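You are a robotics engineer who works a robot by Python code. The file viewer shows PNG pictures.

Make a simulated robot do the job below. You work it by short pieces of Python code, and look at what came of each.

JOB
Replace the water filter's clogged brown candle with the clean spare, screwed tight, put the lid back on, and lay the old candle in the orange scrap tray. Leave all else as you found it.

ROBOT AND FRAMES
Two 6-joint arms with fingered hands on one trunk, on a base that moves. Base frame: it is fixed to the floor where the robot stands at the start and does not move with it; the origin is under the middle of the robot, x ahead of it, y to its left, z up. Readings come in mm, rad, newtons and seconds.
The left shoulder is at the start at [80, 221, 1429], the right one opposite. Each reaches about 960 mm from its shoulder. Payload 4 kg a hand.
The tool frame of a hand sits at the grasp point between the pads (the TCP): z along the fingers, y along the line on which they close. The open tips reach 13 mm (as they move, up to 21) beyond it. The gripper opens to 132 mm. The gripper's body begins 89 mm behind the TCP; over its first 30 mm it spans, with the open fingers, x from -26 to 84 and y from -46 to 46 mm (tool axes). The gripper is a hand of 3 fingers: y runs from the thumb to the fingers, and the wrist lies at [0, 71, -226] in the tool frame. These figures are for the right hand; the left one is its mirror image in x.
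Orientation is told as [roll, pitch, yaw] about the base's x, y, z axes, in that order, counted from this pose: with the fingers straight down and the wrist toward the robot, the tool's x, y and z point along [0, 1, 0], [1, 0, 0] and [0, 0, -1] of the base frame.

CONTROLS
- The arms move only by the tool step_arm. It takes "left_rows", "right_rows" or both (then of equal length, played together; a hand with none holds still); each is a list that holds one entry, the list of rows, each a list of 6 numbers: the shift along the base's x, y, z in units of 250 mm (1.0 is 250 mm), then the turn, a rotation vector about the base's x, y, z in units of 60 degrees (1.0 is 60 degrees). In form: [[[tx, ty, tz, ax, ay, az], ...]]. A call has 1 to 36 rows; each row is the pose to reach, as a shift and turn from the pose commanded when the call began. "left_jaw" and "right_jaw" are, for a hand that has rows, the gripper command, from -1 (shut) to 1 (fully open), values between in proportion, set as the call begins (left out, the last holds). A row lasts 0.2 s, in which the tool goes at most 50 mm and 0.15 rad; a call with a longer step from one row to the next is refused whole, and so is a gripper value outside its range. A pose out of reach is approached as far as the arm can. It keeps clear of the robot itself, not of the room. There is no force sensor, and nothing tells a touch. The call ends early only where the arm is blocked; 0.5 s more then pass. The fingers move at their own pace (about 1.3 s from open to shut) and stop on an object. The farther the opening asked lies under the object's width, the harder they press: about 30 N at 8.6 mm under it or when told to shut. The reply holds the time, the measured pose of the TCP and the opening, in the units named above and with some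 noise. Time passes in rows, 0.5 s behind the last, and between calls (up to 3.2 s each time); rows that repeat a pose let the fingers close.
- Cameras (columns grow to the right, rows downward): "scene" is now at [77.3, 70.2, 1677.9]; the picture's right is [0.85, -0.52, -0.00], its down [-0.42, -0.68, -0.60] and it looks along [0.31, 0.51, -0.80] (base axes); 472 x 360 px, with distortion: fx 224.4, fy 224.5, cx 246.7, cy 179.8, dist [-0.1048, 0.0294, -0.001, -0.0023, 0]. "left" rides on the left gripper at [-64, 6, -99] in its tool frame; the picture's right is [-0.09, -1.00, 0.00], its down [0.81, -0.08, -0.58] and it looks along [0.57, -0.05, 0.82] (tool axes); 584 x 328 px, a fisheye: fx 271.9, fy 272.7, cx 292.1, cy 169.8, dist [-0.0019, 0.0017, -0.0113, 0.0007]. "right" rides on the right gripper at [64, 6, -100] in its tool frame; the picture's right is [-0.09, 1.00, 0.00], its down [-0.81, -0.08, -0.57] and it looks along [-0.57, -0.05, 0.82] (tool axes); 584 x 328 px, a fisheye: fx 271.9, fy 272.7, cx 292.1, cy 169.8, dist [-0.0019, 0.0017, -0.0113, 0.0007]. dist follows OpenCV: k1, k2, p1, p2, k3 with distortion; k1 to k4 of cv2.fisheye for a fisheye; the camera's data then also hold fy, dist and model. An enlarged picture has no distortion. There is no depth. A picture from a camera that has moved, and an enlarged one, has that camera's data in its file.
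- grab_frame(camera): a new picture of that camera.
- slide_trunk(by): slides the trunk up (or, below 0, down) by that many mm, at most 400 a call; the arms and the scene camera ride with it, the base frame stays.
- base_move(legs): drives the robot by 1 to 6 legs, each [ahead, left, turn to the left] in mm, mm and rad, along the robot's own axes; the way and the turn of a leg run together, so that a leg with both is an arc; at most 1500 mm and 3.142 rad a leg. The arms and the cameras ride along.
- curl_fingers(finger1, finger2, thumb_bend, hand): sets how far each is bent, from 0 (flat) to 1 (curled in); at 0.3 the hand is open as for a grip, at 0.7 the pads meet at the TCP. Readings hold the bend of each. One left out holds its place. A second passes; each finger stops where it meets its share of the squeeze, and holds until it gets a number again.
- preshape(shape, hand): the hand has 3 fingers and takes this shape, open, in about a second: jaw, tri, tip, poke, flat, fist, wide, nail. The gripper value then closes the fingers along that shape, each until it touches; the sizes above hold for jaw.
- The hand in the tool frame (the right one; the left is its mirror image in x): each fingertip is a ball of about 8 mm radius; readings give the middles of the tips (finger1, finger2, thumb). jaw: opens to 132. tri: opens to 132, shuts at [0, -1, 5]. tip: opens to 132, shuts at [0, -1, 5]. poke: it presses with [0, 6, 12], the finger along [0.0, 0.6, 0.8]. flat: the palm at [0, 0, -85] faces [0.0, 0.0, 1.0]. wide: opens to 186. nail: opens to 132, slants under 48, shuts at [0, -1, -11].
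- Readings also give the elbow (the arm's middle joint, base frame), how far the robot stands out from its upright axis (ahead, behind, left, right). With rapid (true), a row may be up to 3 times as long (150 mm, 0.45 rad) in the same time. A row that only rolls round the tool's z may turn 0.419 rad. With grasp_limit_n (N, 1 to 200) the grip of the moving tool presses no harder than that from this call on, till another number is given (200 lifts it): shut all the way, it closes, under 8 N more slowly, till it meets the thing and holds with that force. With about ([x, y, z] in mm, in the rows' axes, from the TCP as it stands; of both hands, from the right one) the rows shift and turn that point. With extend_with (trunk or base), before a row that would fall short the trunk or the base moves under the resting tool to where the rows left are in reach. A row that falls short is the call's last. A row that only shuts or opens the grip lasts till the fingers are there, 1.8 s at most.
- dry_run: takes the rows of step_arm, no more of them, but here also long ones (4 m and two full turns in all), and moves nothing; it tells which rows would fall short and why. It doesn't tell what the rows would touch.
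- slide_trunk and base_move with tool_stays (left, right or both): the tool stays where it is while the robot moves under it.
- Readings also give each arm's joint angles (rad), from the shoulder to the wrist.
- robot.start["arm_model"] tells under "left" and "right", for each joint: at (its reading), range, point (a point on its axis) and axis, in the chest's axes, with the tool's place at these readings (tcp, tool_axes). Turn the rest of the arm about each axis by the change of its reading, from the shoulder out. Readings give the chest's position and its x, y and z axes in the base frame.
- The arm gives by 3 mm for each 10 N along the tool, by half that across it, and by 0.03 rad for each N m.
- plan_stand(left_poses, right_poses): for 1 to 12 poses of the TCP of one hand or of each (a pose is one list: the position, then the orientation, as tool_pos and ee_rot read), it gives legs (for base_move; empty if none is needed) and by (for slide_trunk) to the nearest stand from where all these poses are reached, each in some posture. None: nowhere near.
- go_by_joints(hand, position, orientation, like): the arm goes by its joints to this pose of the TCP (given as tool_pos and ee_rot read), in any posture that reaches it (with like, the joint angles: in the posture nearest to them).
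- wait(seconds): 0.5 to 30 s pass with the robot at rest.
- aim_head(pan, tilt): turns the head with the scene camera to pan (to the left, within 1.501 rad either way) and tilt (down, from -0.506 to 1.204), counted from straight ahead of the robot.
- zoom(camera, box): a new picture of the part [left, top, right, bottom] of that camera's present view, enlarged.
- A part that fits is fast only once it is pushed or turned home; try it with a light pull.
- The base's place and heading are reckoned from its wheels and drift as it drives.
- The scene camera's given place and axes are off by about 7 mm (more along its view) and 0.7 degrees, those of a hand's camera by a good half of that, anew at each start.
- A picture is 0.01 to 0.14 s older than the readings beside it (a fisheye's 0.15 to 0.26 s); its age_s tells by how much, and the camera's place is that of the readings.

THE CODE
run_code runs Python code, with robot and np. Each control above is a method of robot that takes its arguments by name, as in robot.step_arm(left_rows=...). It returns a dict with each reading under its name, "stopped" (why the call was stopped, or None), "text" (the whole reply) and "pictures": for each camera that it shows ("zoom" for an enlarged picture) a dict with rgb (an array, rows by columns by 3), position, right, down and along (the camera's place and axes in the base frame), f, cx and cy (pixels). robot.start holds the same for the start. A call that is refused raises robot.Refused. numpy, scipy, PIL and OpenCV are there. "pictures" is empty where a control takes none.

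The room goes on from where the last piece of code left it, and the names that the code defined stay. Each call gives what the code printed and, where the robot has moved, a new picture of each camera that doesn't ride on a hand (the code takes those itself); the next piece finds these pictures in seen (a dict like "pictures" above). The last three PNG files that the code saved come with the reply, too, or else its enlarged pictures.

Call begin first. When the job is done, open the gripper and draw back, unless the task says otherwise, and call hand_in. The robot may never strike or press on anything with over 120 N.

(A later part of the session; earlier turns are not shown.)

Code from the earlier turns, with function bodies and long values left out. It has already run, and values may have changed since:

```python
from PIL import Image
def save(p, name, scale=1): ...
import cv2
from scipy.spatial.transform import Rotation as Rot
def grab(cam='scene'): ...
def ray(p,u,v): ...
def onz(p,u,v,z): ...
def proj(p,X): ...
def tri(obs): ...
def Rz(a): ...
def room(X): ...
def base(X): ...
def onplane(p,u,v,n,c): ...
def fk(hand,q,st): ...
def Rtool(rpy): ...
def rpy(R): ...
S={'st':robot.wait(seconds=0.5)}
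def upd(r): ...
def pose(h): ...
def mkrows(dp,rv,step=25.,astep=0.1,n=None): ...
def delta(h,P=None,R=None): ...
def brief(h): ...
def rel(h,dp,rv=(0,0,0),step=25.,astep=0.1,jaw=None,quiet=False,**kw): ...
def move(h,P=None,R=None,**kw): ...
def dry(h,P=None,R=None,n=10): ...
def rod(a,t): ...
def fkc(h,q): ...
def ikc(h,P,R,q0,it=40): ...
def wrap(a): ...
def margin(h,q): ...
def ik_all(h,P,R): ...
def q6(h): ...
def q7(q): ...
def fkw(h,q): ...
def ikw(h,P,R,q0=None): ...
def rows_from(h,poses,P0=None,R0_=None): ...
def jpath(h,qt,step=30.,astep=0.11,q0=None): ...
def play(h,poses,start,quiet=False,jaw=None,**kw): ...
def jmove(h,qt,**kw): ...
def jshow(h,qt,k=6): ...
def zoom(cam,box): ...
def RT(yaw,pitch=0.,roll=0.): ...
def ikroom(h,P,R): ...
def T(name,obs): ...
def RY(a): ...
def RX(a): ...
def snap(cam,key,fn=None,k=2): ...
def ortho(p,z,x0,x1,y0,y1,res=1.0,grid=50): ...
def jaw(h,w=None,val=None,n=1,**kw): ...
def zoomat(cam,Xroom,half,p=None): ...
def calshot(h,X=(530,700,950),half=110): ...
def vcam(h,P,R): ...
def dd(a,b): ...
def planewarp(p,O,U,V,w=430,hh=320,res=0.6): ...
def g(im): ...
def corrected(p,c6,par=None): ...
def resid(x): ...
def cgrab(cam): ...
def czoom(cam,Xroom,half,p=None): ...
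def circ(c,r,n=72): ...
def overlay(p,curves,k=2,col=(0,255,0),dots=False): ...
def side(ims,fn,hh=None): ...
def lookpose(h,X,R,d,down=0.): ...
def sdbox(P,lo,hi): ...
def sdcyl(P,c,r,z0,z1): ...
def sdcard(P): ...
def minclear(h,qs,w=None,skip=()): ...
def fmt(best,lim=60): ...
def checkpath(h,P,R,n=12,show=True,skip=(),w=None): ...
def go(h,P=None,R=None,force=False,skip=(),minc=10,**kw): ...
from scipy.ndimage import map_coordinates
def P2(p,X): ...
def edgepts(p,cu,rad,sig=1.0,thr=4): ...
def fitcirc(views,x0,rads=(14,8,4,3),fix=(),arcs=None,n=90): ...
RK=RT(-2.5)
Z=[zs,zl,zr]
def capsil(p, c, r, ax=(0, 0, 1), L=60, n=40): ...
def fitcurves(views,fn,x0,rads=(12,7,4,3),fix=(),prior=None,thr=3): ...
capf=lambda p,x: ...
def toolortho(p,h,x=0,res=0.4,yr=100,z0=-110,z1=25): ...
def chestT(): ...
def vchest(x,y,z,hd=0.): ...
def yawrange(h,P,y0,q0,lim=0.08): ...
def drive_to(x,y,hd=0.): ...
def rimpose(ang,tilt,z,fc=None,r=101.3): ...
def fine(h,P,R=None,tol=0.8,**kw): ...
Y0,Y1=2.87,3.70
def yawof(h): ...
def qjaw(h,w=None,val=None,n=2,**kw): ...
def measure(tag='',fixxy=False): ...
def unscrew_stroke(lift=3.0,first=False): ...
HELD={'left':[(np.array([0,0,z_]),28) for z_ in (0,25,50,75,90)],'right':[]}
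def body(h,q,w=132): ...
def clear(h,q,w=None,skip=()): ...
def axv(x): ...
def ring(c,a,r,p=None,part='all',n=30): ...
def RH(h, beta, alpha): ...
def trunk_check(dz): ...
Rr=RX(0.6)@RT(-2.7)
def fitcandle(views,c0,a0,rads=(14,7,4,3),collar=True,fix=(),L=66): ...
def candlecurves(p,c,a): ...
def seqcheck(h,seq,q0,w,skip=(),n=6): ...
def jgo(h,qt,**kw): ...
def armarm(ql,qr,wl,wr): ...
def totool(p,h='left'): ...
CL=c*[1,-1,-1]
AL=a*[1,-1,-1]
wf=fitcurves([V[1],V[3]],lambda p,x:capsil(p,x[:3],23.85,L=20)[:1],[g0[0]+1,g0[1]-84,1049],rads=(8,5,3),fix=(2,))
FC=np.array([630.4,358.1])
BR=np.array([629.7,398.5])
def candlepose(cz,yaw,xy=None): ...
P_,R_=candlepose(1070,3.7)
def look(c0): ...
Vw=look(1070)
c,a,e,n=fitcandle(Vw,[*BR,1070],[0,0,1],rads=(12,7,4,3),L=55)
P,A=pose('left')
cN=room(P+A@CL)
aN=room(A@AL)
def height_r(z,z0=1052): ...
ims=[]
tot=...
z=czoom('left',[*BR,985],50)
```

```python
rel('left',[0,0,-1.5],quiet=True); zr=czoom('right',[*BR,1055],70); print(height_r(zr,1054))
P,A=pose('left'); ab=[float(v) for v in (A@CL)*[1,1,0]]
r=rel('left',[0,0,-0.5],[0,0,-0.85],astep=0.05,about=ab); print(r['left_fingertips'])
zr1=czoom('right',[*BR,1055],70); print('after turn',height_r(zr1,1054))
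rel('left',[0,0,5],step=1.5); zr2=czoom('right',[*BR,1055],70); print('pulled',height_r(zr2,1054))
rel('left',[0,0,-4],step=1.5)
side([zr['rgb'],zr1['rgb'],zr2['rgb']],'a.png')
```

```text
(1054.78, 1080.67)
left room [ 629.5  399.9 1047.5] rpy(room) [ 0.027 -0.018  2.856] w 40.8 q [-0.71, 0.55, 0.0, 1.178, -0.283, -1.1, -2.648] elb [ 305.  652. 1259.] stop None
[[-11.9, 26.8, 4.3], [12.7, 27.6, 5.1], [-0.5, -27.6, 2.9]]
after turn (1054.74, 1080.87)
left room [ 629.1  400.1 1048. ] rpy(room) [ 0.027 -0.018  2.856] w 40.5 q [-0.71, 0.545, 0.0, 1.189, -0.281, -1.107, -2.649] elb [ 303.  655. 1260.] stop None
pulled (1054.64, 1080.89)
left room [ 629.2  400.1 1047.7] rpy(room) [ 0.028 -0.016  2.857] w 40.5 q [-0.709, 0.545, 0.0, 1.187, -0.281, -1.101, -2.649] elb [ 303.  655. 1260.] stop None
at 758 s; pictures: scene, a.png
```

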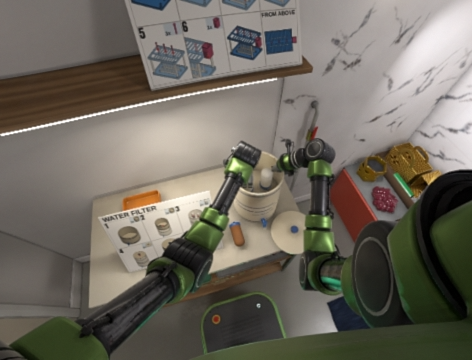

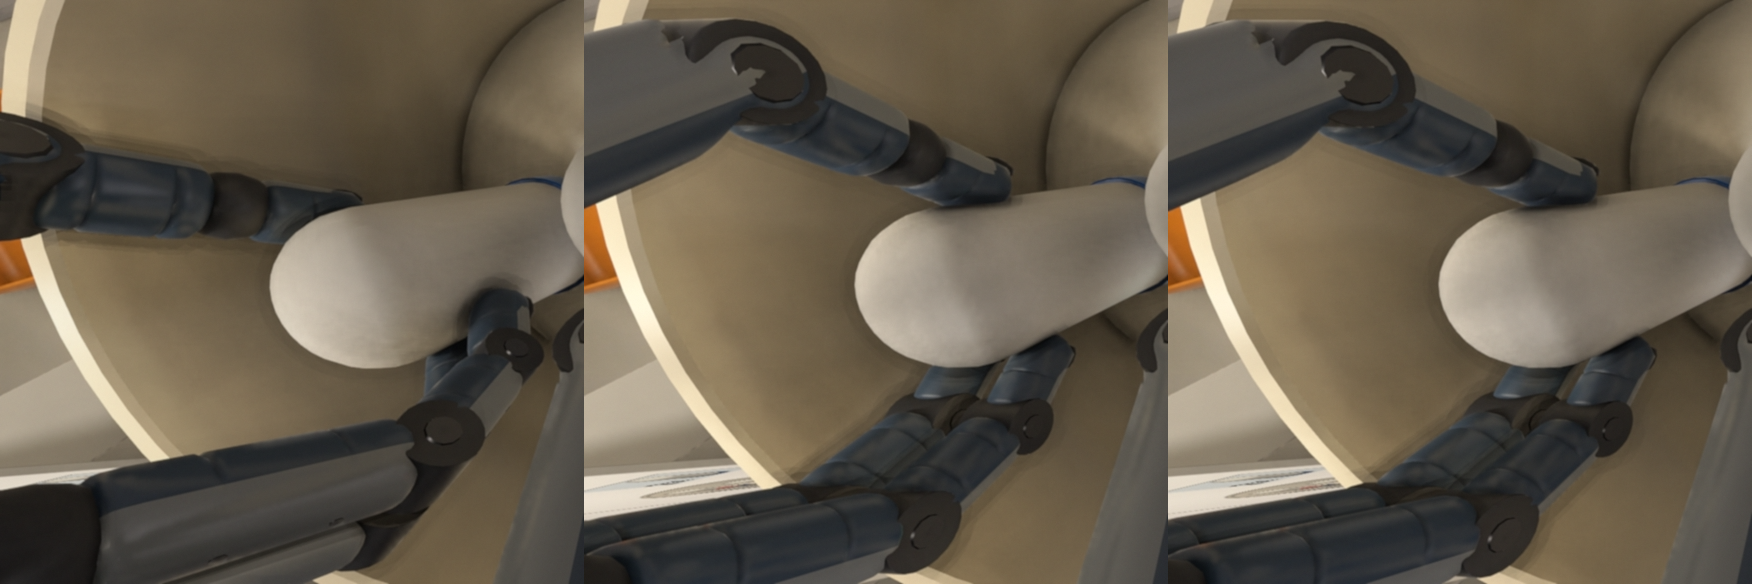

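```python
TIN=[0.85]
qjaw('left',59)
zl=czoom('left',[*BR,1040],130); f=fitcurves([zl],lambda p,x:capsil(p,x[:3],23.85,L=35),[*BR,1055.3],rads=(8,5,3),fix=(2,)); print(f)
BRL=f[0][:2].copy()
fine('left',[*BRL,1053],RT(Y1),skip=('filt',),tol=0.7)
def hrel(z):
    a,b=height_r(z,1052); return round(a-0.85*(b-1081),2),b
def screw_stroke(first=False,dz=-0.3,ang=Y1-Y0):
    if not first:
        qjaw('left',59); rel('left',[0,0,0.03],[0,0,ang],astep=0.1,quiet=True)
    qjaw('left',val=-1,n=3); y0=yawof('left'); p0=room(pose('left')[0]); t0=S['st']['left_fingertips']
    r=rel('left',[0,0,dz],[0,0,-ang],astep=0.07,quiet=True)
    dy=y0-yawof('left'); TIN[0]+=dy
    z1=czoom('right',[*BR,1055],70); b=hrel(z1)
    print('deg %.0f'%np.degrees(TIN[0]),'turn',round(dy,3),b,r['stopped'],r['left_width'],p0.round(1),room(pose('left')[0]).round(1),'dtips',np.abs(np.array(r['left_fingertips'])-t0).max().round(1))
    return z1,b[0],dy
ims=[]
for i in range(9):
    z1,h,dy=screw_stroke(first=(i==0)); ims.append(z1['rgb'])
    if dy<0.8 or h<1050.3: break
side([ims[0],ims[-1],czoom('left',[*BR,1020],130)['rgb']],'a.png')
```

```text
(array([ 629.41,  396.42, 1055.3 ]), 1.11, [60])
left room [ 629.1  396.  1053. ] rpy(room) [ 0.002  0.004 -2.586] w 58.7 q [-0.791, 0.71, 0.0, 0.911, -0.688, -1.468, -1.765] elb [ 329.  608. 1299.] stop None
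deg 96 turn 0.826 (1054.53, 1080.85) None 40.6 [ 629.3  397.  1052.5] [ 628.7  396.4 1052.1] dtips 0.6
deg 144 turn 0.832 (1054.3, 1080.88) None 39.2 [ 630.4  396.6 1052.7] [ 627.9  397.  1052.8] dtips 0.0
deg 191 turn 0.826 (1054.04, 1080.85) None 41.0 [ 630.5  396.9 1051.4] [ 628.8  395.4 1051.4] dtips 0.0
deg 239 turn 0.831 (1053.81, 1081.04) None 40.4 [ 630.3  395.5 1051.1] [ 628.1  396.2 1051.6] dtips 0.0
deg 286 turn 0.83 (1053.49, 1081.01) None 40.0 [ 629.1  396.8 1052.5] [ 627.6  396.6 1052.9] dtips 1.0
deg 334 turn 0.829 (1053.3, 1080.91) None 39.8 [ 629.9  396.1 1052.2] [ 627.9  396.9 1052. ] dtips 0.4
deg 381 turn 0.832 (1053.05, 1080.92) None 39.4 [ 628.9  396.3 1051.6] [ 629.   396.  1049.2] dtips 1.2
deg 429 turn 0.831 (1052.73, 1080.99) None 39.8 [ 628.7  395.9 1051.7] [ 626.3  397.2 1049.9] dtips 1.3
deg 477 turn 0.831 (1052.55, 1080.95) None 40.3 [ 628.2  396.5 1049.9] [ 625.8  396.5 1050.4] dtips 0.7
at 837 s; pictures: scene, a.png
```

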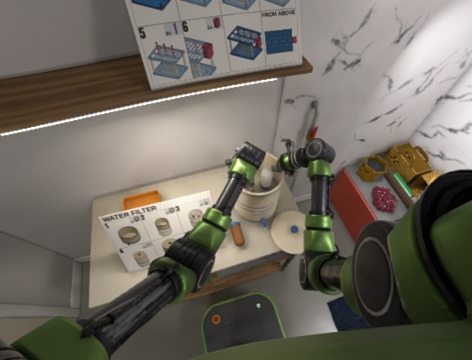

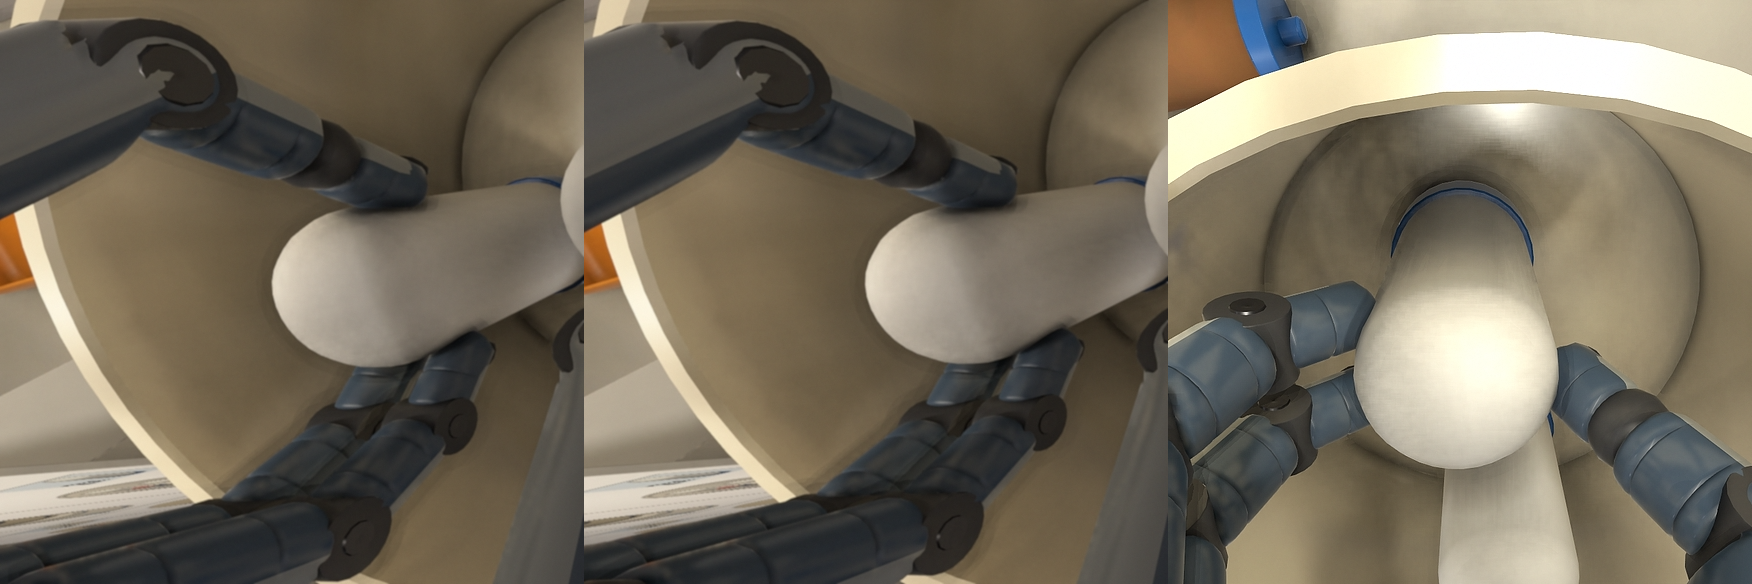

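```python
print(S['st']['left_fingertips'])
qjaw('left',59); est=[]
def collarfit(cz):
    upd(robot.wait(seconds=0.5)); z=czoom('left',[*BR,cz-65],50)
    f=fitcurves([z],lambda p,x:[ring(np.array([x[0],x[1],cz-82]),[0,0,1.],26,p,'near',40)[8:32],ring(np.array([x[0],x[1],cz-70]),[0,0,1.],24,p,'near',40)],[629,397.5],rads=(22,10,5,3))
    return f,z
f1,z1=collarfit(1052.8); print(f1,room(pose('left')[0]))
rel('left',[0,0,0],[0,0,Y1-Y0],astep=0.1,quiet=True)
f2,z2=collarfit(1052.8); print(f2,room(pose('left')[0]))
side([overlay(z,[ring(np.array([*f[0],1052.8-82]),[0,0,1.],26,z,'near'),ring(np.array([*f[0],1052.8-70]),[0,0,1.],24,z,'near')],k=1.3) for z,f in((z1,f1),(z2,f2))],'a.png')
```

```text
[[-11.3, 25.6, 5.2], [11.5, 23.8, 4.9], [-0.3, -30.4, 2.6]]
(array([628.201, 399.861]), 0.86, [64]) [ 629.878  395.863 1051.3  ]
(array([628.396, 397.892]), 0.89, [31]) [ 628.953  397.014 1051.6  ]
at 842 s; pictures: scene, a.png
```

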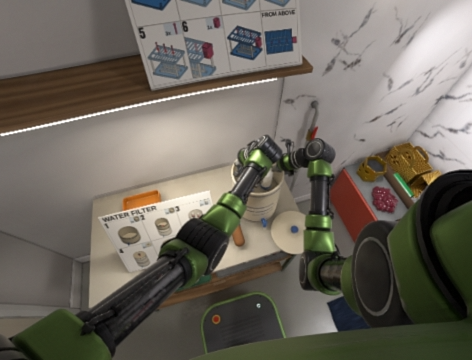

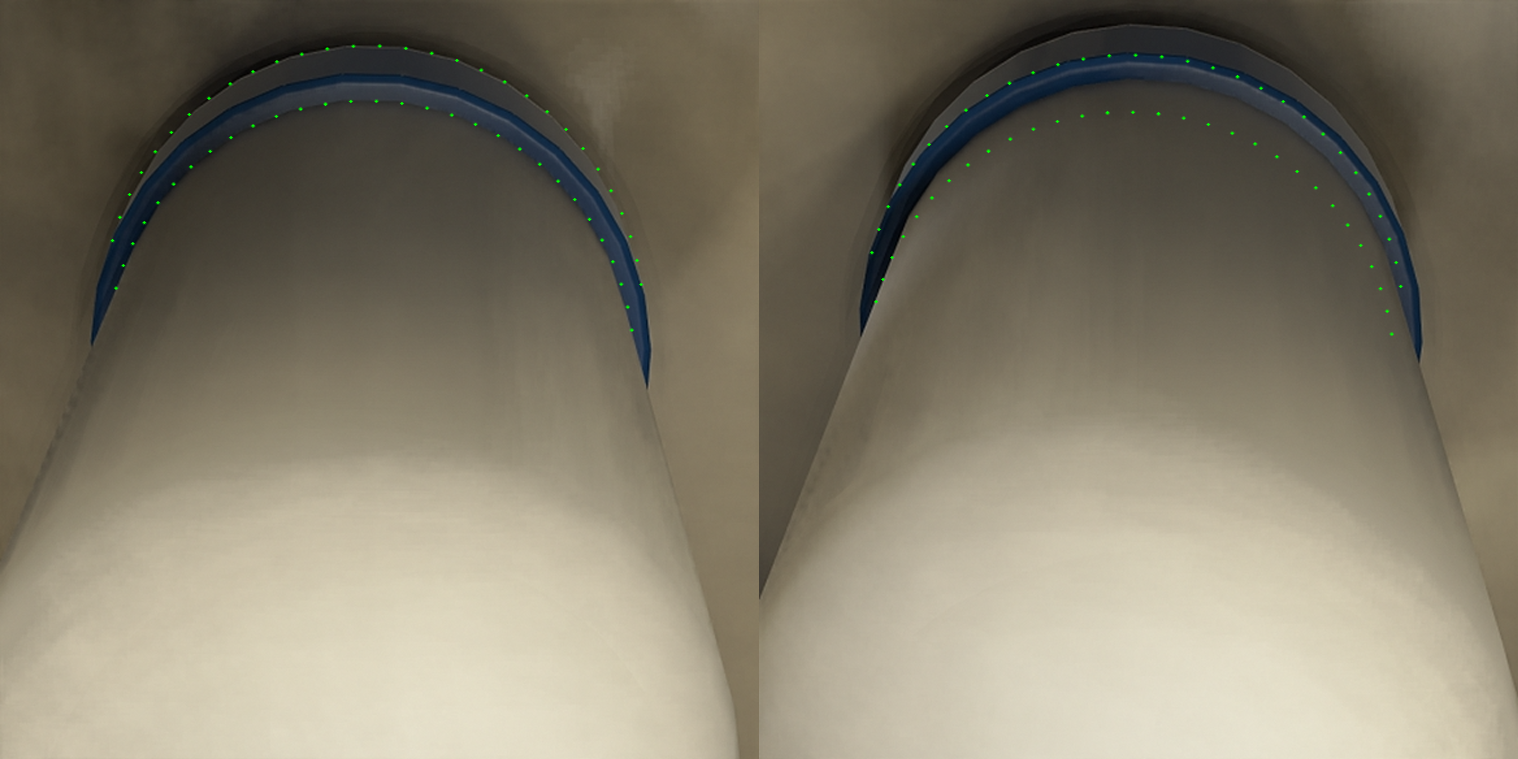

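```python
rel('left',base([-0.6,2.6,-0.5]),quiet=True)
ims=[]
for i in range(11):
    z1,h,dy=screw_stroke(first=(i==0)); ims.append(z1['rgb'])
    if i in (0,5): print(S['st']['left_fingertips'])
    if dy<0.81 or h<1049.9: break
side([ims[0],ims[-1],czoom('left',[*BR,1020],130)['rgb']],'a.png')
```

```text
deg 524 turn 0.829 (1052.26, 1080.94) None 40.2 [ 628.   398.3 1048.1] [ 629.7  398.3 1049.9] dtips 0.0
[[-11.7, 26.5, 4.7], [11.3, 27.4, 5.1], [-0.5, -29.3, 3.0]]
deg 572 turn 0.829 (1051.96, 1080.92) None 40.5 [ 628.8  400.  1049.2] [ 628.8  399.7 1048.9] dtips 0.7
deg 619 turn 0.832 (1051.71, 1080.91) None 40.6 [ 630.1  398.2 1048.7] [ 628.7  398.3 1049.3] dtips 0.0
deg 667 turn 0.836 (1051.45, 1080.97) None 40.2 [ 627.9  398.6 1049.2] [ 629.6  398.2 1048.7] dtips 0.9
deg 715 turn 0.832 (1051.18, 1080.98) None 40.1 [ 630.   399.5 1049.4] [ 629.5  398.1 1048.1] dtips 0.0
deg 762 turn 0.826 (1050.93, 1080.91) None 40.7 [ 629.9  400.2 1049.1] [ 630.3  398.8 1047.4] dtips 0.0
[[-11.8, 27.0, 4.5], [11.9, 26.8, 5.0], [0.3, -29.3, 2.9]]
deg 809 turn 0.823 (1050.67, 1080.88) None 41.5 [ 630.4  397.7 1047.6] [ 630.3  397.4 1047.6] dtips 0.0
deg 857 turn 0.832 (1050.45, 1080.99) None 41.5 [ 628.9  398.  1047.3] [ 628.5  397.7 1047.2] dtips 1.3
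deg 905 turn 0.831 (1050.2, 1080.98) None 41.3 [ 629.6  399.  1047.5] [ 630.   398.4 1047.5] dtips 0.0
deg 952 turn 0.828 (1049.93, 1080.86) None 40.8 [ 629.6  398.7 1047.1] [ 629.3  398.  1047. ] dtips 1.4
deg 1000 turn 0.831 (1049.64, 1081.0) None 41.3 [ 628.4  399.5 1047.3] [ 628.5  399.2 1047.9] dtips 0.8
at 929 s; pictures: scene, a.png
```

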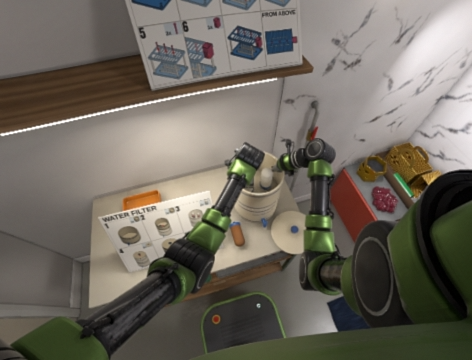

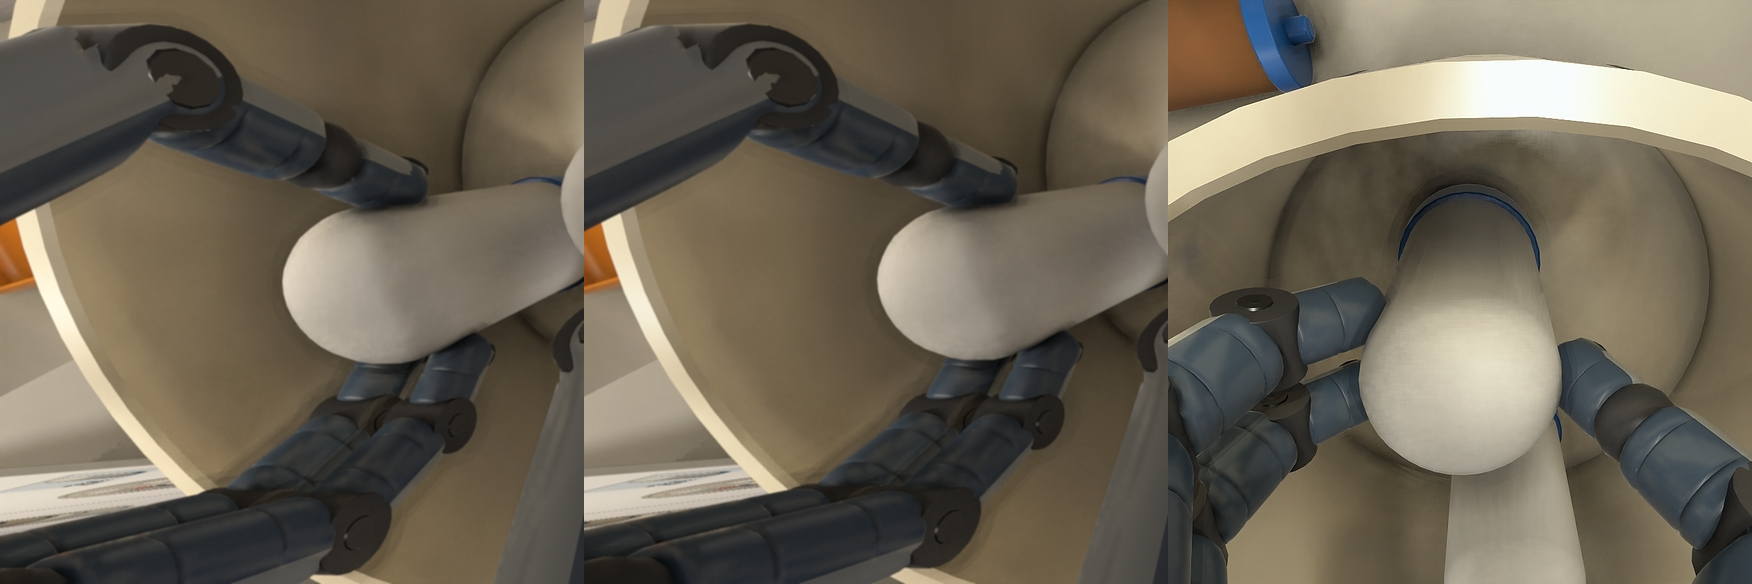

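```python
def facet_phase(z,cz=1049.7,N=32):
    n=240; best=None
    def cu(x): 
        return ring(np.array([x[0],x[1],cz-70]),[0,0,1.],24,z,'near',n)
    P,A=pose('left')
    # inner edge of the blue collar, by colour
    im=cv2.GaussianBlur(np.asarray(z['rgb']).astype(np.float32),(0,0),1.0); bl=(im[...,2]-im[...,0])/(im.sum(2)+20)
    c=np.array([628.6,399.2]); o=room(z['position']); a0=np.arctan2(o[1]-c[1],o[0]-c[0]); an=a0+np.linspace(-1.15,1.15,n); rs=np.arange(19,30,0.02); R=[]
    for t in an:
        uv=P2(z,np.stack([c[0]+rs*np.cos(t),c[1]+rs*np.sin(t),0*rs+cz-70],1)); v=map_coordinates(bl,[uv[:,1],uv[:,0]],order=1,mode='nearest')
        lo=np.median(v[:60]); hi=v.max(); j=np.argmax(v>(lo+0.35*(hi-lo))); R.append(rs[j])
    R=np.array(R); t=an-a0
    M=np.stack([t**k for k in range(7)]+[np.cos(N*an),np.sin(N*an)],1); co=np.linalg.lstsq(M,R,rcond=None)[0]
    return np.degrees(np.arctan2(co[-1],co[-2]))/N, np.hypot(co[-1],co[-2]), np.std(R-M@co)
z=czoom('left',[*BR,985],48)
for N in (24,28,30,32,36,40): print(N,np.round(facet_phase(z,N=N),3))
```

```text
24 [2.864 0.019 0.09 ]
28 [5.752 0.01  0.09 ]
30 [2.927 0.017 0.09 ]
32 [4.341 0.012 0.09 ]
36 [-1.485  0.007  0.091]
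40 [-0.492  0.014  0.09 ]
at 929 s; pictures: 1074_zoom.png
```

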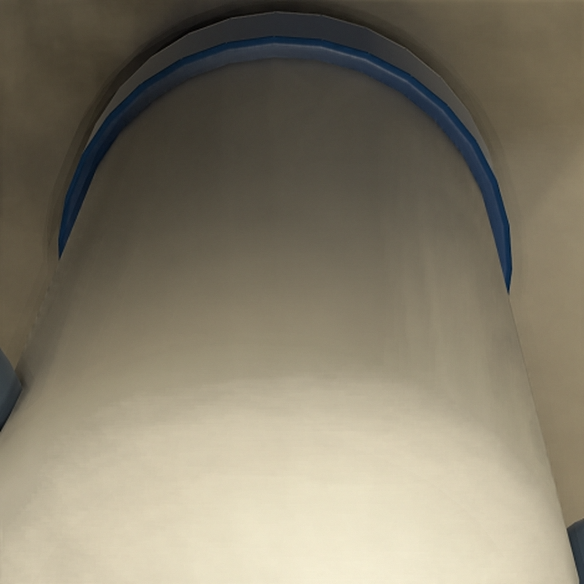

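```python
def unwrap(z,cz=1049.7,c=(628.6,399.2),n=400):
    im=cv2.GaussianBlur(np.asarray(z['rgb']).astype(np.float32),(0,0),0.8); c=np.array(c); o=room(z['position']); a0=np.arctan2(o[1]-c[1],o[0]-c[0]); an=a0+np.linspace(-1.2,1.2,n); rs=np.arange(20,33,0.04)
    T_,Rr_=np.meshgrid(an,rs); uv=P2(z,np.stack([c[0]+Rr_.ravel()*np.cos(T_.ravel()),c[1]+Rr_.ravel()*np.sin(T_.ravel()),0*T_.ravel()+cz-70],1))
    U=np.stack([map_coordinates(im[...,k],[uv[:,1],uv[:,0]],order=1,mode='nearest').reshape(T_.shape) for k in range(3)],2)
    return U,an,rs,a0
def facet_phase(z,N=32,**kw):
    U,an,rs,a0=unwrap(z,**kw); bl=U[...,2]-U[...,0]; bl=cv2.GaussianBlur(bl,(0,0),1.5); gr=-np.gradient(bl,axis=0); R=[]
    for i in range(len(an)):
        j0=np.argmax(bl[:,i]); j=j0+np.argmax(gr[j0:j0+40,i]); w=np.clip(gr[max(0,j-5):j+6,i],0,None)**2; R.append((rs[max(0,j-5):j+6]*w).sum()/w.sum())
    R=np.array(R); t=an-a0; M=np.stack([t**k for k in range(6)]+[np.cos(N*an),np.sin(N*an)],1); w=np.ones(len(R))
    for it in range(5):
        co=np.linalg.lstsq(M*w[:,None],R*w,rcond=None)[0]; e=R-M@co; w=1/np.sqrt(1+(e/0.04)**2)
    return np.degrees(np.arctan2(co[-1],co[-2]))/N, np.hypot(co[-1],co[-2]), np.median(np.abs(e))
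for N in (24,28,30,32,36,40): print(N,np.round(facet_phase(z,N=N),3))
U=unwrap(z)[0]; Image.fromarray(cv2.resize(np.clip(U*2,0,255).astype(np.uint8),None,fx=3,fy=1.5)).save('a.png')
```

```text
24 [3.055 0.003 0.027]
28 [5.895 0.006 0.027]
30 [4.842 0.017 0.025]
32 [3.511 0.016 0.025]
36 [1.552 0.016 0.026]
40 [-0.246  0.006  0.027]
at 929 s; pictures: a.png
```

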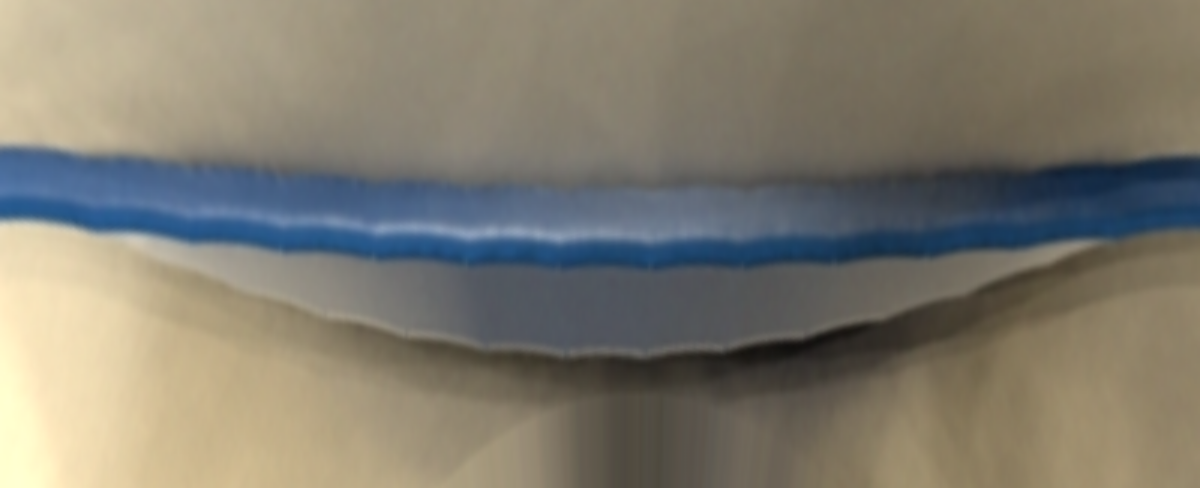

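```python
def edgeR(z,**kw):
    U,an,rs,a0=unwrap(z,**kw); bl=cv2.GaussianBlur(U[...,2]-U[...,0],(0,0),2); red=cv2.GaussianBlur(U[...,0],(0,0),1.5); gr=np.gradient(red,axis=0); R=[]
    for i in range(len(an)):
        j0=np.argmax(bl[:,i]); j=j0+np.argmax(gr[j0:j0+25,i]); w=np.clip(gr[max(0,j-5):j+6,i],1e-6,None)**2; R.append((rs[max(0,j-5):j+6]*w).sum()/w.sum())
    return np.array(R),an,a0
def facet_phase(z,N=32,**kw):
    c=np.array([628.6,399.2])
    for it in range(2):
        R,an,a0=edgeR(z,c=c,**kw); co=np.linalg.lstsq(np.stack([np.cos(an),np.sin(an)],1),R-26,rcond=None)[0]
        if it==0: c=c+co
    t=an-a0; M=np.stack([t**k for k in range(6)]+[np.cos(N*an),np.sin(N*an)],1); w=np.ones(len(R))
    for it in range(5):
        co=np.linalg.lstsq(M*w[:,None],R*w,rcond=None)[0]; e=R-M@co; w=1/np.sqrt(1+(e/0.04)**2)
    return np.degrees(np.arctan2(co[-1],co[-2]))/N, np.hypot(co[-1],co[-2]), np.median(np.abs(e))
for N in range(30,38): print(N,np.round(facet_phase(z,N=N),3))
```

```text
30 [5.541 0.006 0.027]
31 [0.819 0.018 0.022]
32 [3.359 0.035 0.013]
33 [5.442 0.042 0.004]
34 [-3.117  0.032  0.014]
35 [-1.124  0.016  0.023]
36 [-2.88   0.005  0.027]
37 [-1.77   0.008  0.026]
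at 929 s; pictures: none, as the robot has not moved
```

```python
PER=360/33
def wrapp(x): return (x+PER/2)%PER-PER/2
def tracked_stroke(steps=12,d=0.069):
    qjaw('left',59); rel('left',[0,0,0.03],[0,0,Y1-yawof('left')],astep=0.1,quiet=True)
    qjaw('left',val=-1,n=3)
    ph=facet_phase(czoom('left',[*BR,985],48),N=33)[0]; y=np.degrees(yawof('left')); log=[]; tc=0; th=0
    for i in range(steps):
        r=rel('left',[0,0,-0.02],[0,0,-d],astep=0.035,quiet=True)
        f=facet_phase(czoom('left',[*BR,985],48),N=33); y2=np.degrees(yawof('left'))
        dc=-(wrapp(f[0]-ph+2)-2); dh=y-y2; ph=f[0]; y=y2; tc+=dc; th+=dh; log.append('%.1f/%.1f'%(dh,dc))
        if r['stopped']: print(r['stopped']); break
        if th-tc>9: break
    TIN[0]+=np.radians(tc); z1=czoom('right',[*BR,1055],70)
    print('hand/candle',' '.join(log)); print('   total hand %.1f candle %.1f'%(th,tc),'deg %.0f'%np.degrees(TIN[0]),hrel(z1),S['st']['left_fingertips'],'right',room(pose('right')[0]).round(1),S['st']['right_fingertips'])
    return th,tc
for i in range(2):
    th,tc=tracked_stroke()
    if th-tc>6: break
side([czoom('left',[*BR,1020],130)['rgb'],overlay(cgrab('right'),[])],'a.png',600)
```

```text
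hand/candle 3.8/3.9 4.0/4.1 4.0/3.7 4.1/4.3 3.9/3.8 4.0/4.0 3.9/4.0 4.1/4.0 3.8/4.0 4.0/4.0 4.0/4.0 4.0/4.0
   total hand 47.5 candle 47.7 deg 1047 (1049.41, 1080.97) [[-11.9, 26.2, 4.5], [11.5, 27.3, 5.0], [-0.1, -29.9, 2.5]] right [ 613.8  257.2 1072.3] [[12.5, 8.4, 5.0], [-11.4, 9.8, 4.9], [-0.3, -6.8, 2.5]]
hand/candle 3.6/3.5 4.1/4.0 4.0/3.7 3.8/3.9 3.8/3.6 3.8/3.9 4.4/3.8 3.4/3.4 4.1/3.9 3.8/4.0 3.3/1.0 3.0/0.6
   total hand 44.8 candle 39.1 deg 1086 (1049.21, 1080.72) [[-11.9, 25.9, 4.6], [11.3, 26.3, 5.1], [-0.3, -28.9, 3.1]] right [ 613.1  258.3 1071.4] [[12.0, 9.5, 5.3], [-11.4, 9.8, 4.9], [-0.3, -6.8, 2.5]]
at 960 s; pictures: scene, a.png
```

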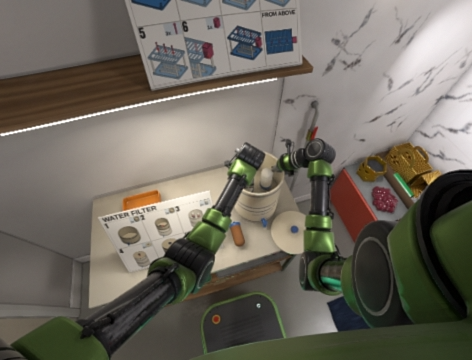

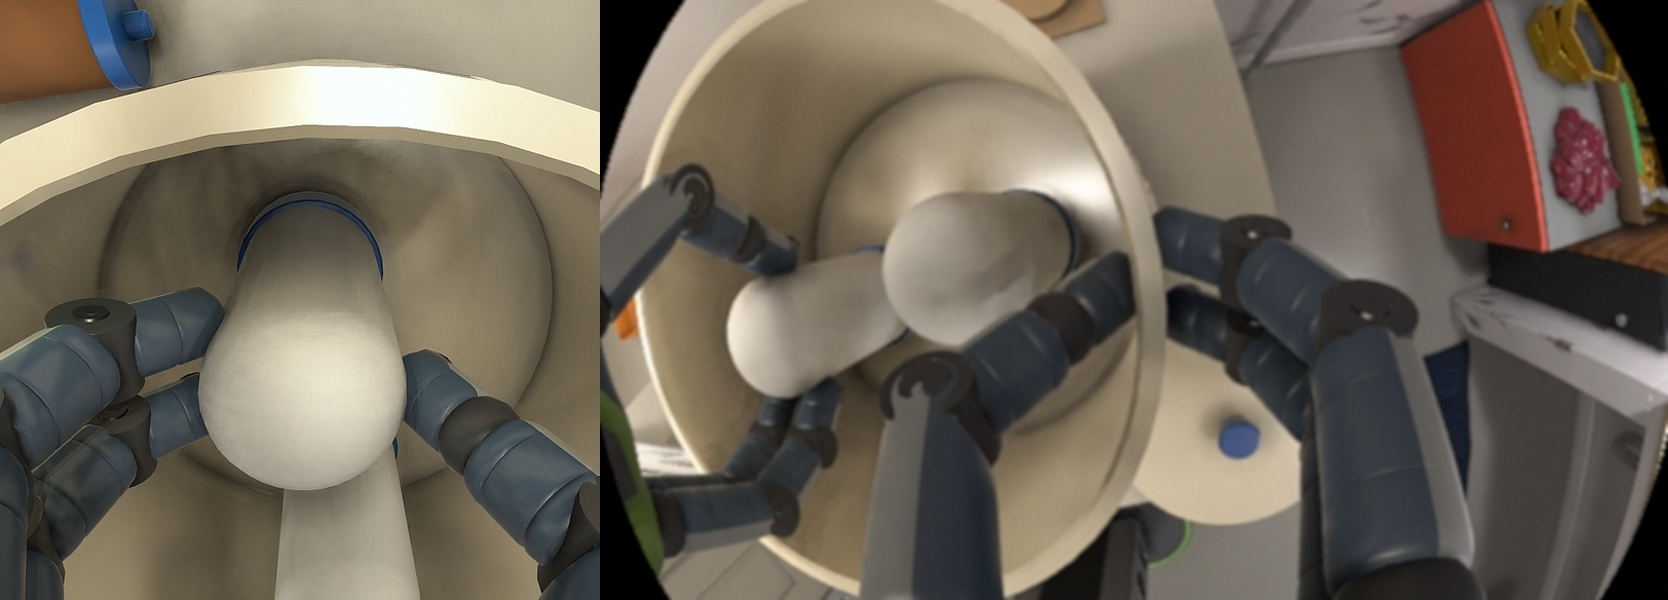

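```python
rel('left',[0,0,0],[0,0,0.04],astep=0.02,quiet=True)
qjaw('left',59); upd(robot.wait(seconds=0.5))
print('phase free, before',np.round(facet_phase(czoom('left',[*BR,985],48),N=33),2),hrel(czoom('right',[*BR,1055],70)))
th,tc=tracked_stroke(steps=5)
rel('left',[0,0,0],[0,0,0.04],astep=0.02,quiet=True)
qjaw('left',59); upd(robot.wait(seconds=0.5))
print('phase free, after',np.round(facet_phase(czoom('left',[*BR,985],48),N=33),2),hrel(czoom('right',[*BR,1055],70)))
brief('left'); brief('right')
```

```text
phase free, before [-2.29  0.04  0.01] (1049.19, 1080.74)
hand/candle 3.0/0.2 3.3/1.0 3.7/-0.2
   total hand 10.0 candle 1.0 deg 1087 (1049.2, 1080.76) [[-11.9, 26.0, 5.6], [12.6, 25.9, 5.4], [0.3, -29.9, 3.4]] right [ 613.1  258.2 1071.4] [[12.0, 8.3, 4.8], [-11.4, 9.8, 4.9], [-0.3, -6.8, 2.5]]
phase free, after [-1.25  0.04  0.01] (1049.25, 1080.74)
left room [ 627.5  397.4 1046. ] rpy(room) [ 0.006 -0.002 -2.753] w 58.6 q [-0.78, 0.66, 0.0, 0.984, -0.646, -1.375, -1.92] elb [ 319.  620. 1287.] stop None
right room [ 613.1  258.2 1071.4] rpy(room) [ 0.405  0.005 -1.755] w 2.5 q [0.38, 0.106, 0.0, 1.838, 0.771, -1.674, 1.407] elb [ 199.  332. 1194.] stop None
at 972 s; pictures: scene, 1187_zoom.png, 1192_zoom.png, 1194_zoom.png
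```

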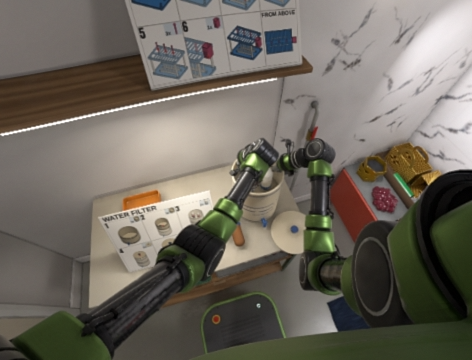

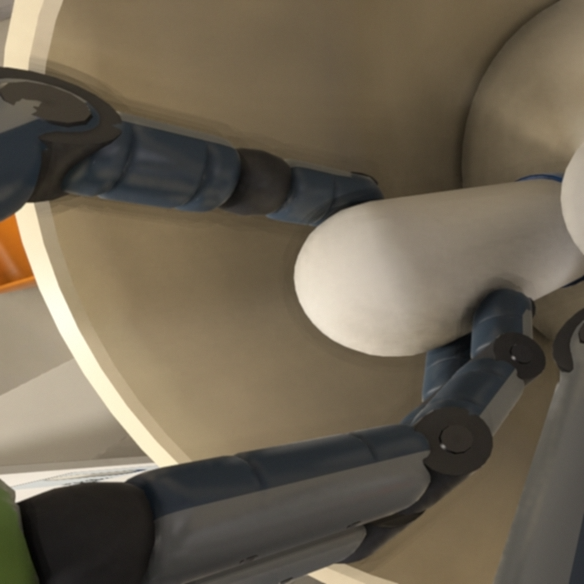

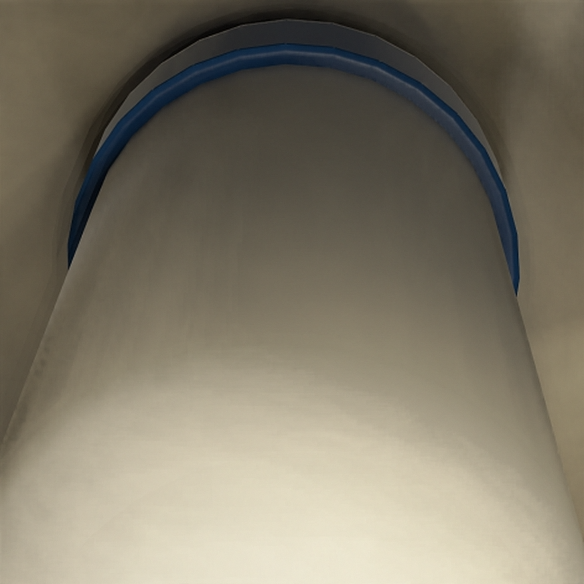

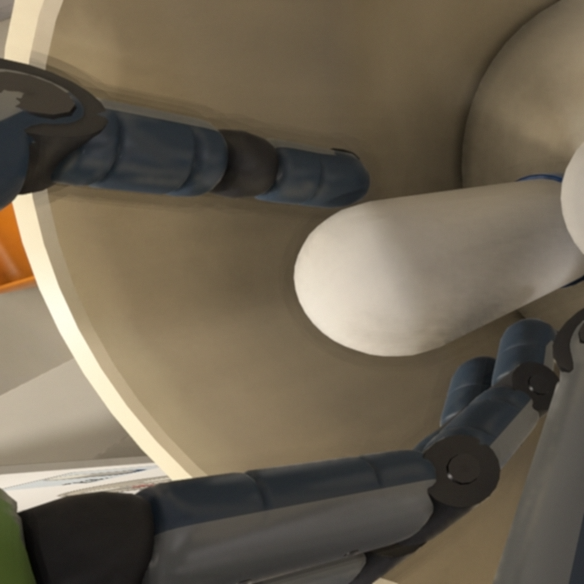

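```python
print('free',np.round(facet_phase(czoom('left',[*BR,985],48),N=33),2),yawof('left'))
qjaw('left',val=-1,n=3); print('gripped',np.round(facet_phase(czoom('left',[*BR,985],48),N=33),2))
for i in range(3):
    rel('left',[0,0,0],[0,0,-0.069],astep=0.035,quiet=True); print('turned',round(yawof('left'),3),np.round(facet_phase(czoom('left',[*BR,985],48),N=33),2))
qjaw('left',59); rel('left',[0,0,0],[0,0,0.207],quiet=True); upd(robot.wait(seconds=0.5))
print('free',np.round(facet_phase(czoom('left',[*BR,985],48),N=33),2),yawof('left'),hrel(czoom('right',[*BR,1055],70)))
go('left',[628.5,399,1120],RT(3.45),skip=('filt',),step=10)
jaw('right',32); rel('right',[0,0,50],step=10)
go('left',[520,560,1180],RT(3.4),step=20)
Rr=RY(-0.3)@RT(-2.0); jaw('right',110); go('right',[660,345,1150],Rr); upd(robot.wait(seconds=0.7))
Z=[czoom('scene',[629,360,1000],40),czoom('right',[629,365,1040],140)]
nf=fitcurves(Z,lambda p,x:capsil(p,x[:3],23.85,L=45),[629,399,1049],rads=(8,5,3)); wf=fitcurves(Z,lambda p,x:capsil(p,x[:3],23.85,L=45),[630.5,315.5,1049],rads=(8,5,3)); rim4=fitcirc(Z,[*FC,1080.3,97.4],rads=(8,5,3))
print(nf,wf,rim4,sep='\n'); side([overlay(z,[],k=1.5) for z in Z],'a.png',700)
```

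```text
free [-1.24  0.04  0.  ] 3.530185307179586
gripped [-1.21  0.04  0.01]
turned 3.476 [-1.56  0.04  0.  ]
turned 3.426 [-1.69  0.04  0.01]
turned 3.366 [-1.88  0.04  0.  ]
free [-1.59  0.04  0.01] 3.5291853071795867 (1049.21, 1080.78)
  path margin 0.52 q [-0.77  0.67  1.18 -0.61 -1.49 -2.11] clear {'arm': (27, 'kn/kn')}
left room [ 628.7  398.5 1120. ] rpy(room) [-0.001  0.001 -2.833] w 58.7 q [-0.777, 0.661, 0.0, 1.19, -0.613, -1.497, -2.11] elb [ 317.  619. 1290.] stop None
right w 33.2 bend [0.6, 0.6, 0.6] tips [[11.3, 23.7, 4.9], [-11.5, 23.9, 5.0], [0.3, -25.1, 4.0]] None
right room [ 614.5  257.6 1124.3] rpy(room) [ 0.407  0.005 -1.753] w 33.2 q [0.382, 0.154, 0.0, 1.936, 0.791, -1.778, 1.508] elb [ 217.  326. 1196.] stop None
  path margin 0.21 q [-0.67  0.25  2.05 -0.56 -1.8  -2.47] clear {'card': (45, 'held'), 'filt': (-54, 'held'), 'arm': (47, 'kn/kn')}
Traceback (most recent call last):
  File "code102", line 10, in <module>
    go('left',[520,560,1180],RT(3.4),step=20)
    ~~^^^^^^^^^^^^^^^^^^^^^^^^^^^^^^^^^^^^^^^
  File "code29", line 44, in go
    if (m<0.01 or c<minc) and not force: raise Exception('path not ok: margin %f clear %s'%(m,fmt(b)))
                                         ^^^^^^^^^^^^^^^^^^^^^^^^^^^^^^^^^^^^^^^^^^^^^^^^^^^^^^^^^^^^^
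Exception: path not ok: margin 0.205724 clear {'card': (45, 'held'), 'filt': (-54, 'held'), 'arm': (47, 'kn/kn')}
at 984 s; pictures: scene, 1209_zoom.png, 1214_zoom.png, 1216_zoom.png
```

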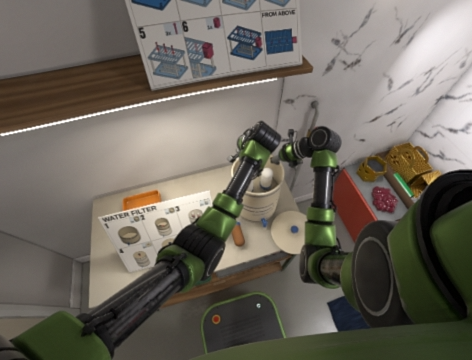

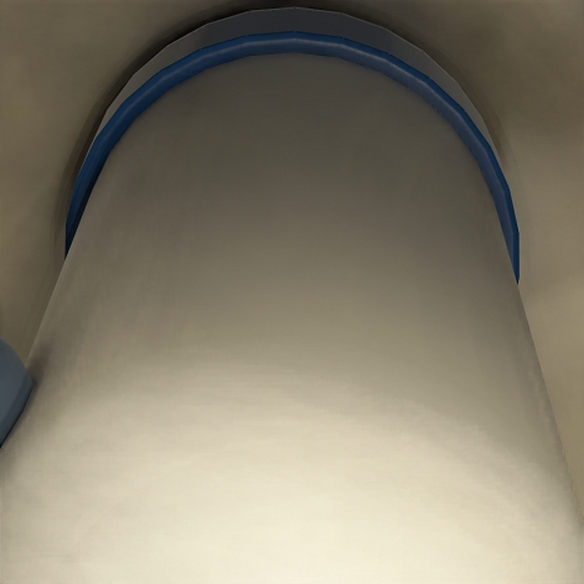

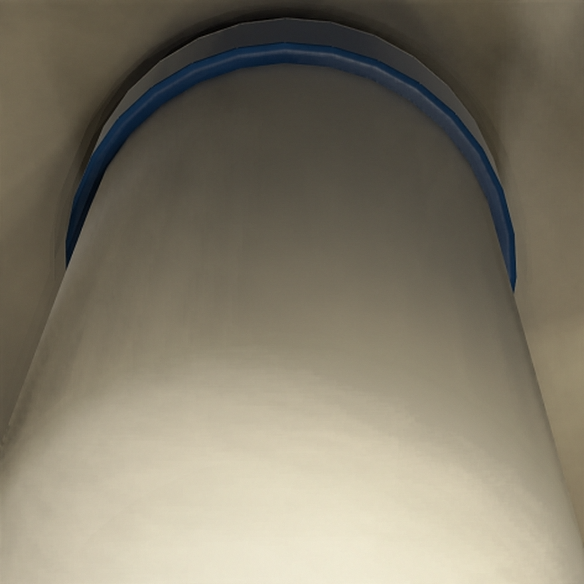

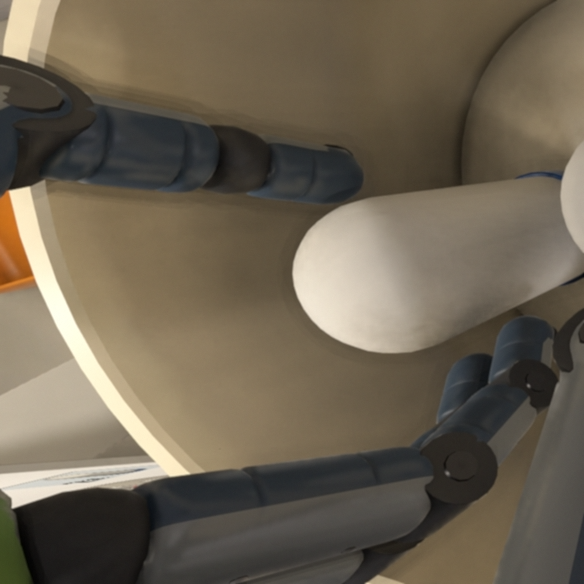

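```python
HELD['left']=[]
go('left',[520,560,1180],RT(3.4),step=20)
Rr=RY(-0.3)@RT(-2.0); jaw('right',110); go('right',[655,345,1150],Rr); upd(robot.wait(seconds=0.7))
Z=[czoom('scene',[629,360,1000],40),czoom('right',[629,365,1040],140)]
nf=fitcurves(Z,lambda p,x:capsil(p,x[:3],23.85,L=45),[629,399,1049],rads=(8,5,3)); wf=fitcurves(Z,lambda p,x:capsil(p,x[:3],23.85,L=45),[630.5,315.5,1049],rads=(8,5,3)); rim4=fitcirc(Z,[*FC,1080.3,97.4],rads=(8,5,3))
print(nf,wf,rim4,sep='\n'); side([overlay(z,[],k=1.5) for z in Z],'a.png',700)
```

```text
path margin 0.21 q [-0.67  0.25  2.05 -0.56 -1.8  -2.47] clear {'filt': (28, 'tip'), 'arm': (47, 'kn/kn')}
left room [ 519.6  559.5 1178.8] rpy(room) [ 0.002 -0.007 -2.883] w 58.7 q [-0.679, 0.244, 0.0, 2.058, -0.56, -1.806, -2.464] elb [ 234.  724. 1209.] stop None
right w 109.1 bend [0.37, 0.37, 0.37] tips [[11.8, 63.8, 4.9], [-12.3, 63.1, 5.4], [0.0, -64.4, 3.8]] None
  path margin 0.25 q [ 0.17  0.25  1.88  0.72 -1.61  1.95] clear {'shelf': (58, 'wrist'), 'filt': (32, 'tip')}
right room [ 653.8  345.6 1149.1] rpy(room) [ 0.266  0.117 -1.984] w 109.2 q [0.173, 0.243, 0.0, 1.897, 0.723, -1.621, 1.953] elb [ 256.  340. 1206.] stop None
(array([ 631.127,  398.825, 1050.031]), 0.48, [77, 80])
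(array([ 631.502,  315.36 , 1047.962]), 0.51, [80, 80])
(array([ 631.197,  357.455, 1079.011,   97.974]), 0.25, [88, 82])
at 990 s; pictures: scene, a.png
```

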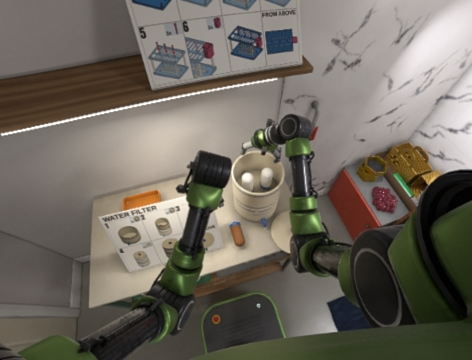

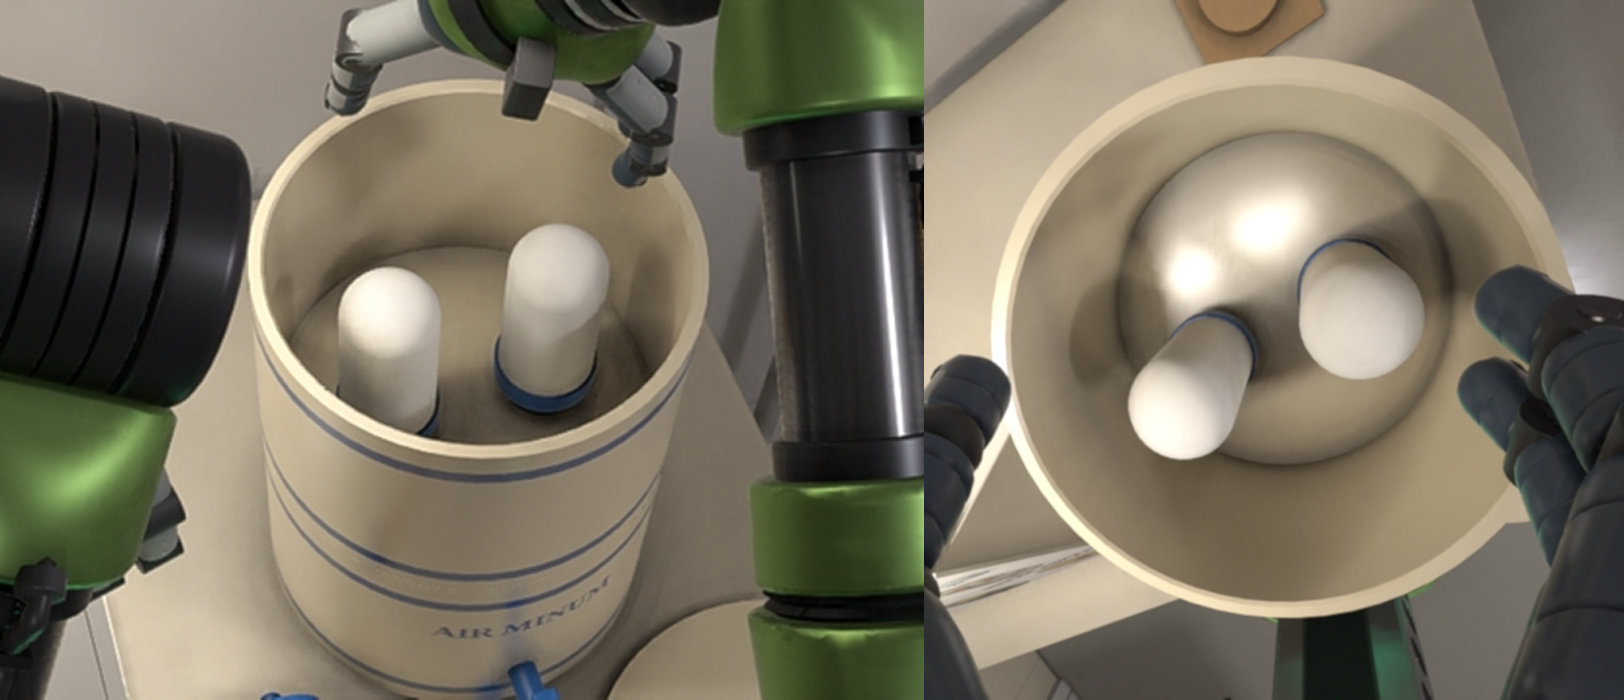

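```python
go('right',[540,290,1170],RT(-2.2),step=20)
drive_to(0,584); drive_to(0,410); upd(robot.slide_trunk(by=15)); brief('left'); brief('right')
robot.aim_head(pan=-0.1,tilt=1.0)
jaw('right',62); go('right',[430,230,1100],RK,step=20); go('right',[434,236,880],RK,step=20); upd(robot.wait(seconds=0.7))
Z=[czoom('right',[434,236,830],150),czoom('scene',[434,236,815],30)]
lf=fitcirc(Z[:1],[434,236,809.8,105],rads=(16,8,4),fix=(2,3)); print(lf)
kf=fitcirc(Z[:1],[lf[0][0],lf[0][1],840.3,14.3],rads=(6,3),fix=(2,)); print(kf)
side([overlay(z,[circ(lf[0][:3],105),circ(kf[0][:3],kf[0][3],24)],k=1.4) for z in Z],'a.png',700)
```

```text
path margin 0.07 q [ 0.32  0.19  2.1   0.72 -1.94  2.26] clear {'filt': (45, 'tip')}
right room [ 541.6  291.9 1169.5] rpy(room) [ 0.002  0.003 -2.2  ] w 109.2 q [0.323, 0.185, 0.0, 2.107, 0.723, -1.941, 2.255] elb [ 234.  330. 1197.] stop None
stopped None base [ -1. 585.   0.] -0.014 chest [   8.  583. 1559.]
stopped None base [  5. 408.   0.] -0.019 chest [   7.  403. 1560.]
left room [ 471.5  379.3 1194.5] rpy(room) [ 0.003 -0.006 -2.89 ] w 58.7 q [-0.679, 0.246, 0.0, 2.053, -0.56, -1.805, -2.464] elb [ 188.  546. 1222.] stop None
right room [ 491.1  109.9 1183.3] rpy(room) [ 0.002  0.    -2.206] w 109.2 q [0.323, 0.185, 0.0, 2.103, 0.721, -1.939, 2.253] elb [ 182.  151. 1215.] stop None
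right w 61.6 bend [0.51, 0.51, 0.51] tips [[11.8, 39.2, 4.7], [-11.6, 39.5, 6.0], [0.6, -39.7, 4.6]] None
  path margin 0.1 q [-0.04 -0.17  2.22  0.38 -1.47  2.6 ] clear {}
right room [ 428.5  234.7 1102. ] rpy(room) [ 0.     0.005 -2.5  ] w 62.2 q [-0.045, -0.182, 0.0, 2.243, 0.386, -1.463, 2.601] elb [  46.  185. 1199.] stop None
  path margin 0.38 q [-0.06 -0.19  1.59  0.5  -0.86  2.32] clear {'filt': (45, 'kn'), 'lid': (32, 'tip')}
right room [435.9 232.1 877.8] rpy(room) [ 0.003 -0.004 -2.498] w 62.2 q [-0.04, -0.187, 0.0, 1.588, 0.506, -0.869, 2.293] elb [  46.  184. 1204.] stop None
(array([435.658, 236.463, 809.8  , 105.   ]), 2.13, [63])
(array([436.196, 235.215, 840.3  ,  14.992]), 0.57, [77])
at 1006 s; pictures: scene, a.png
```

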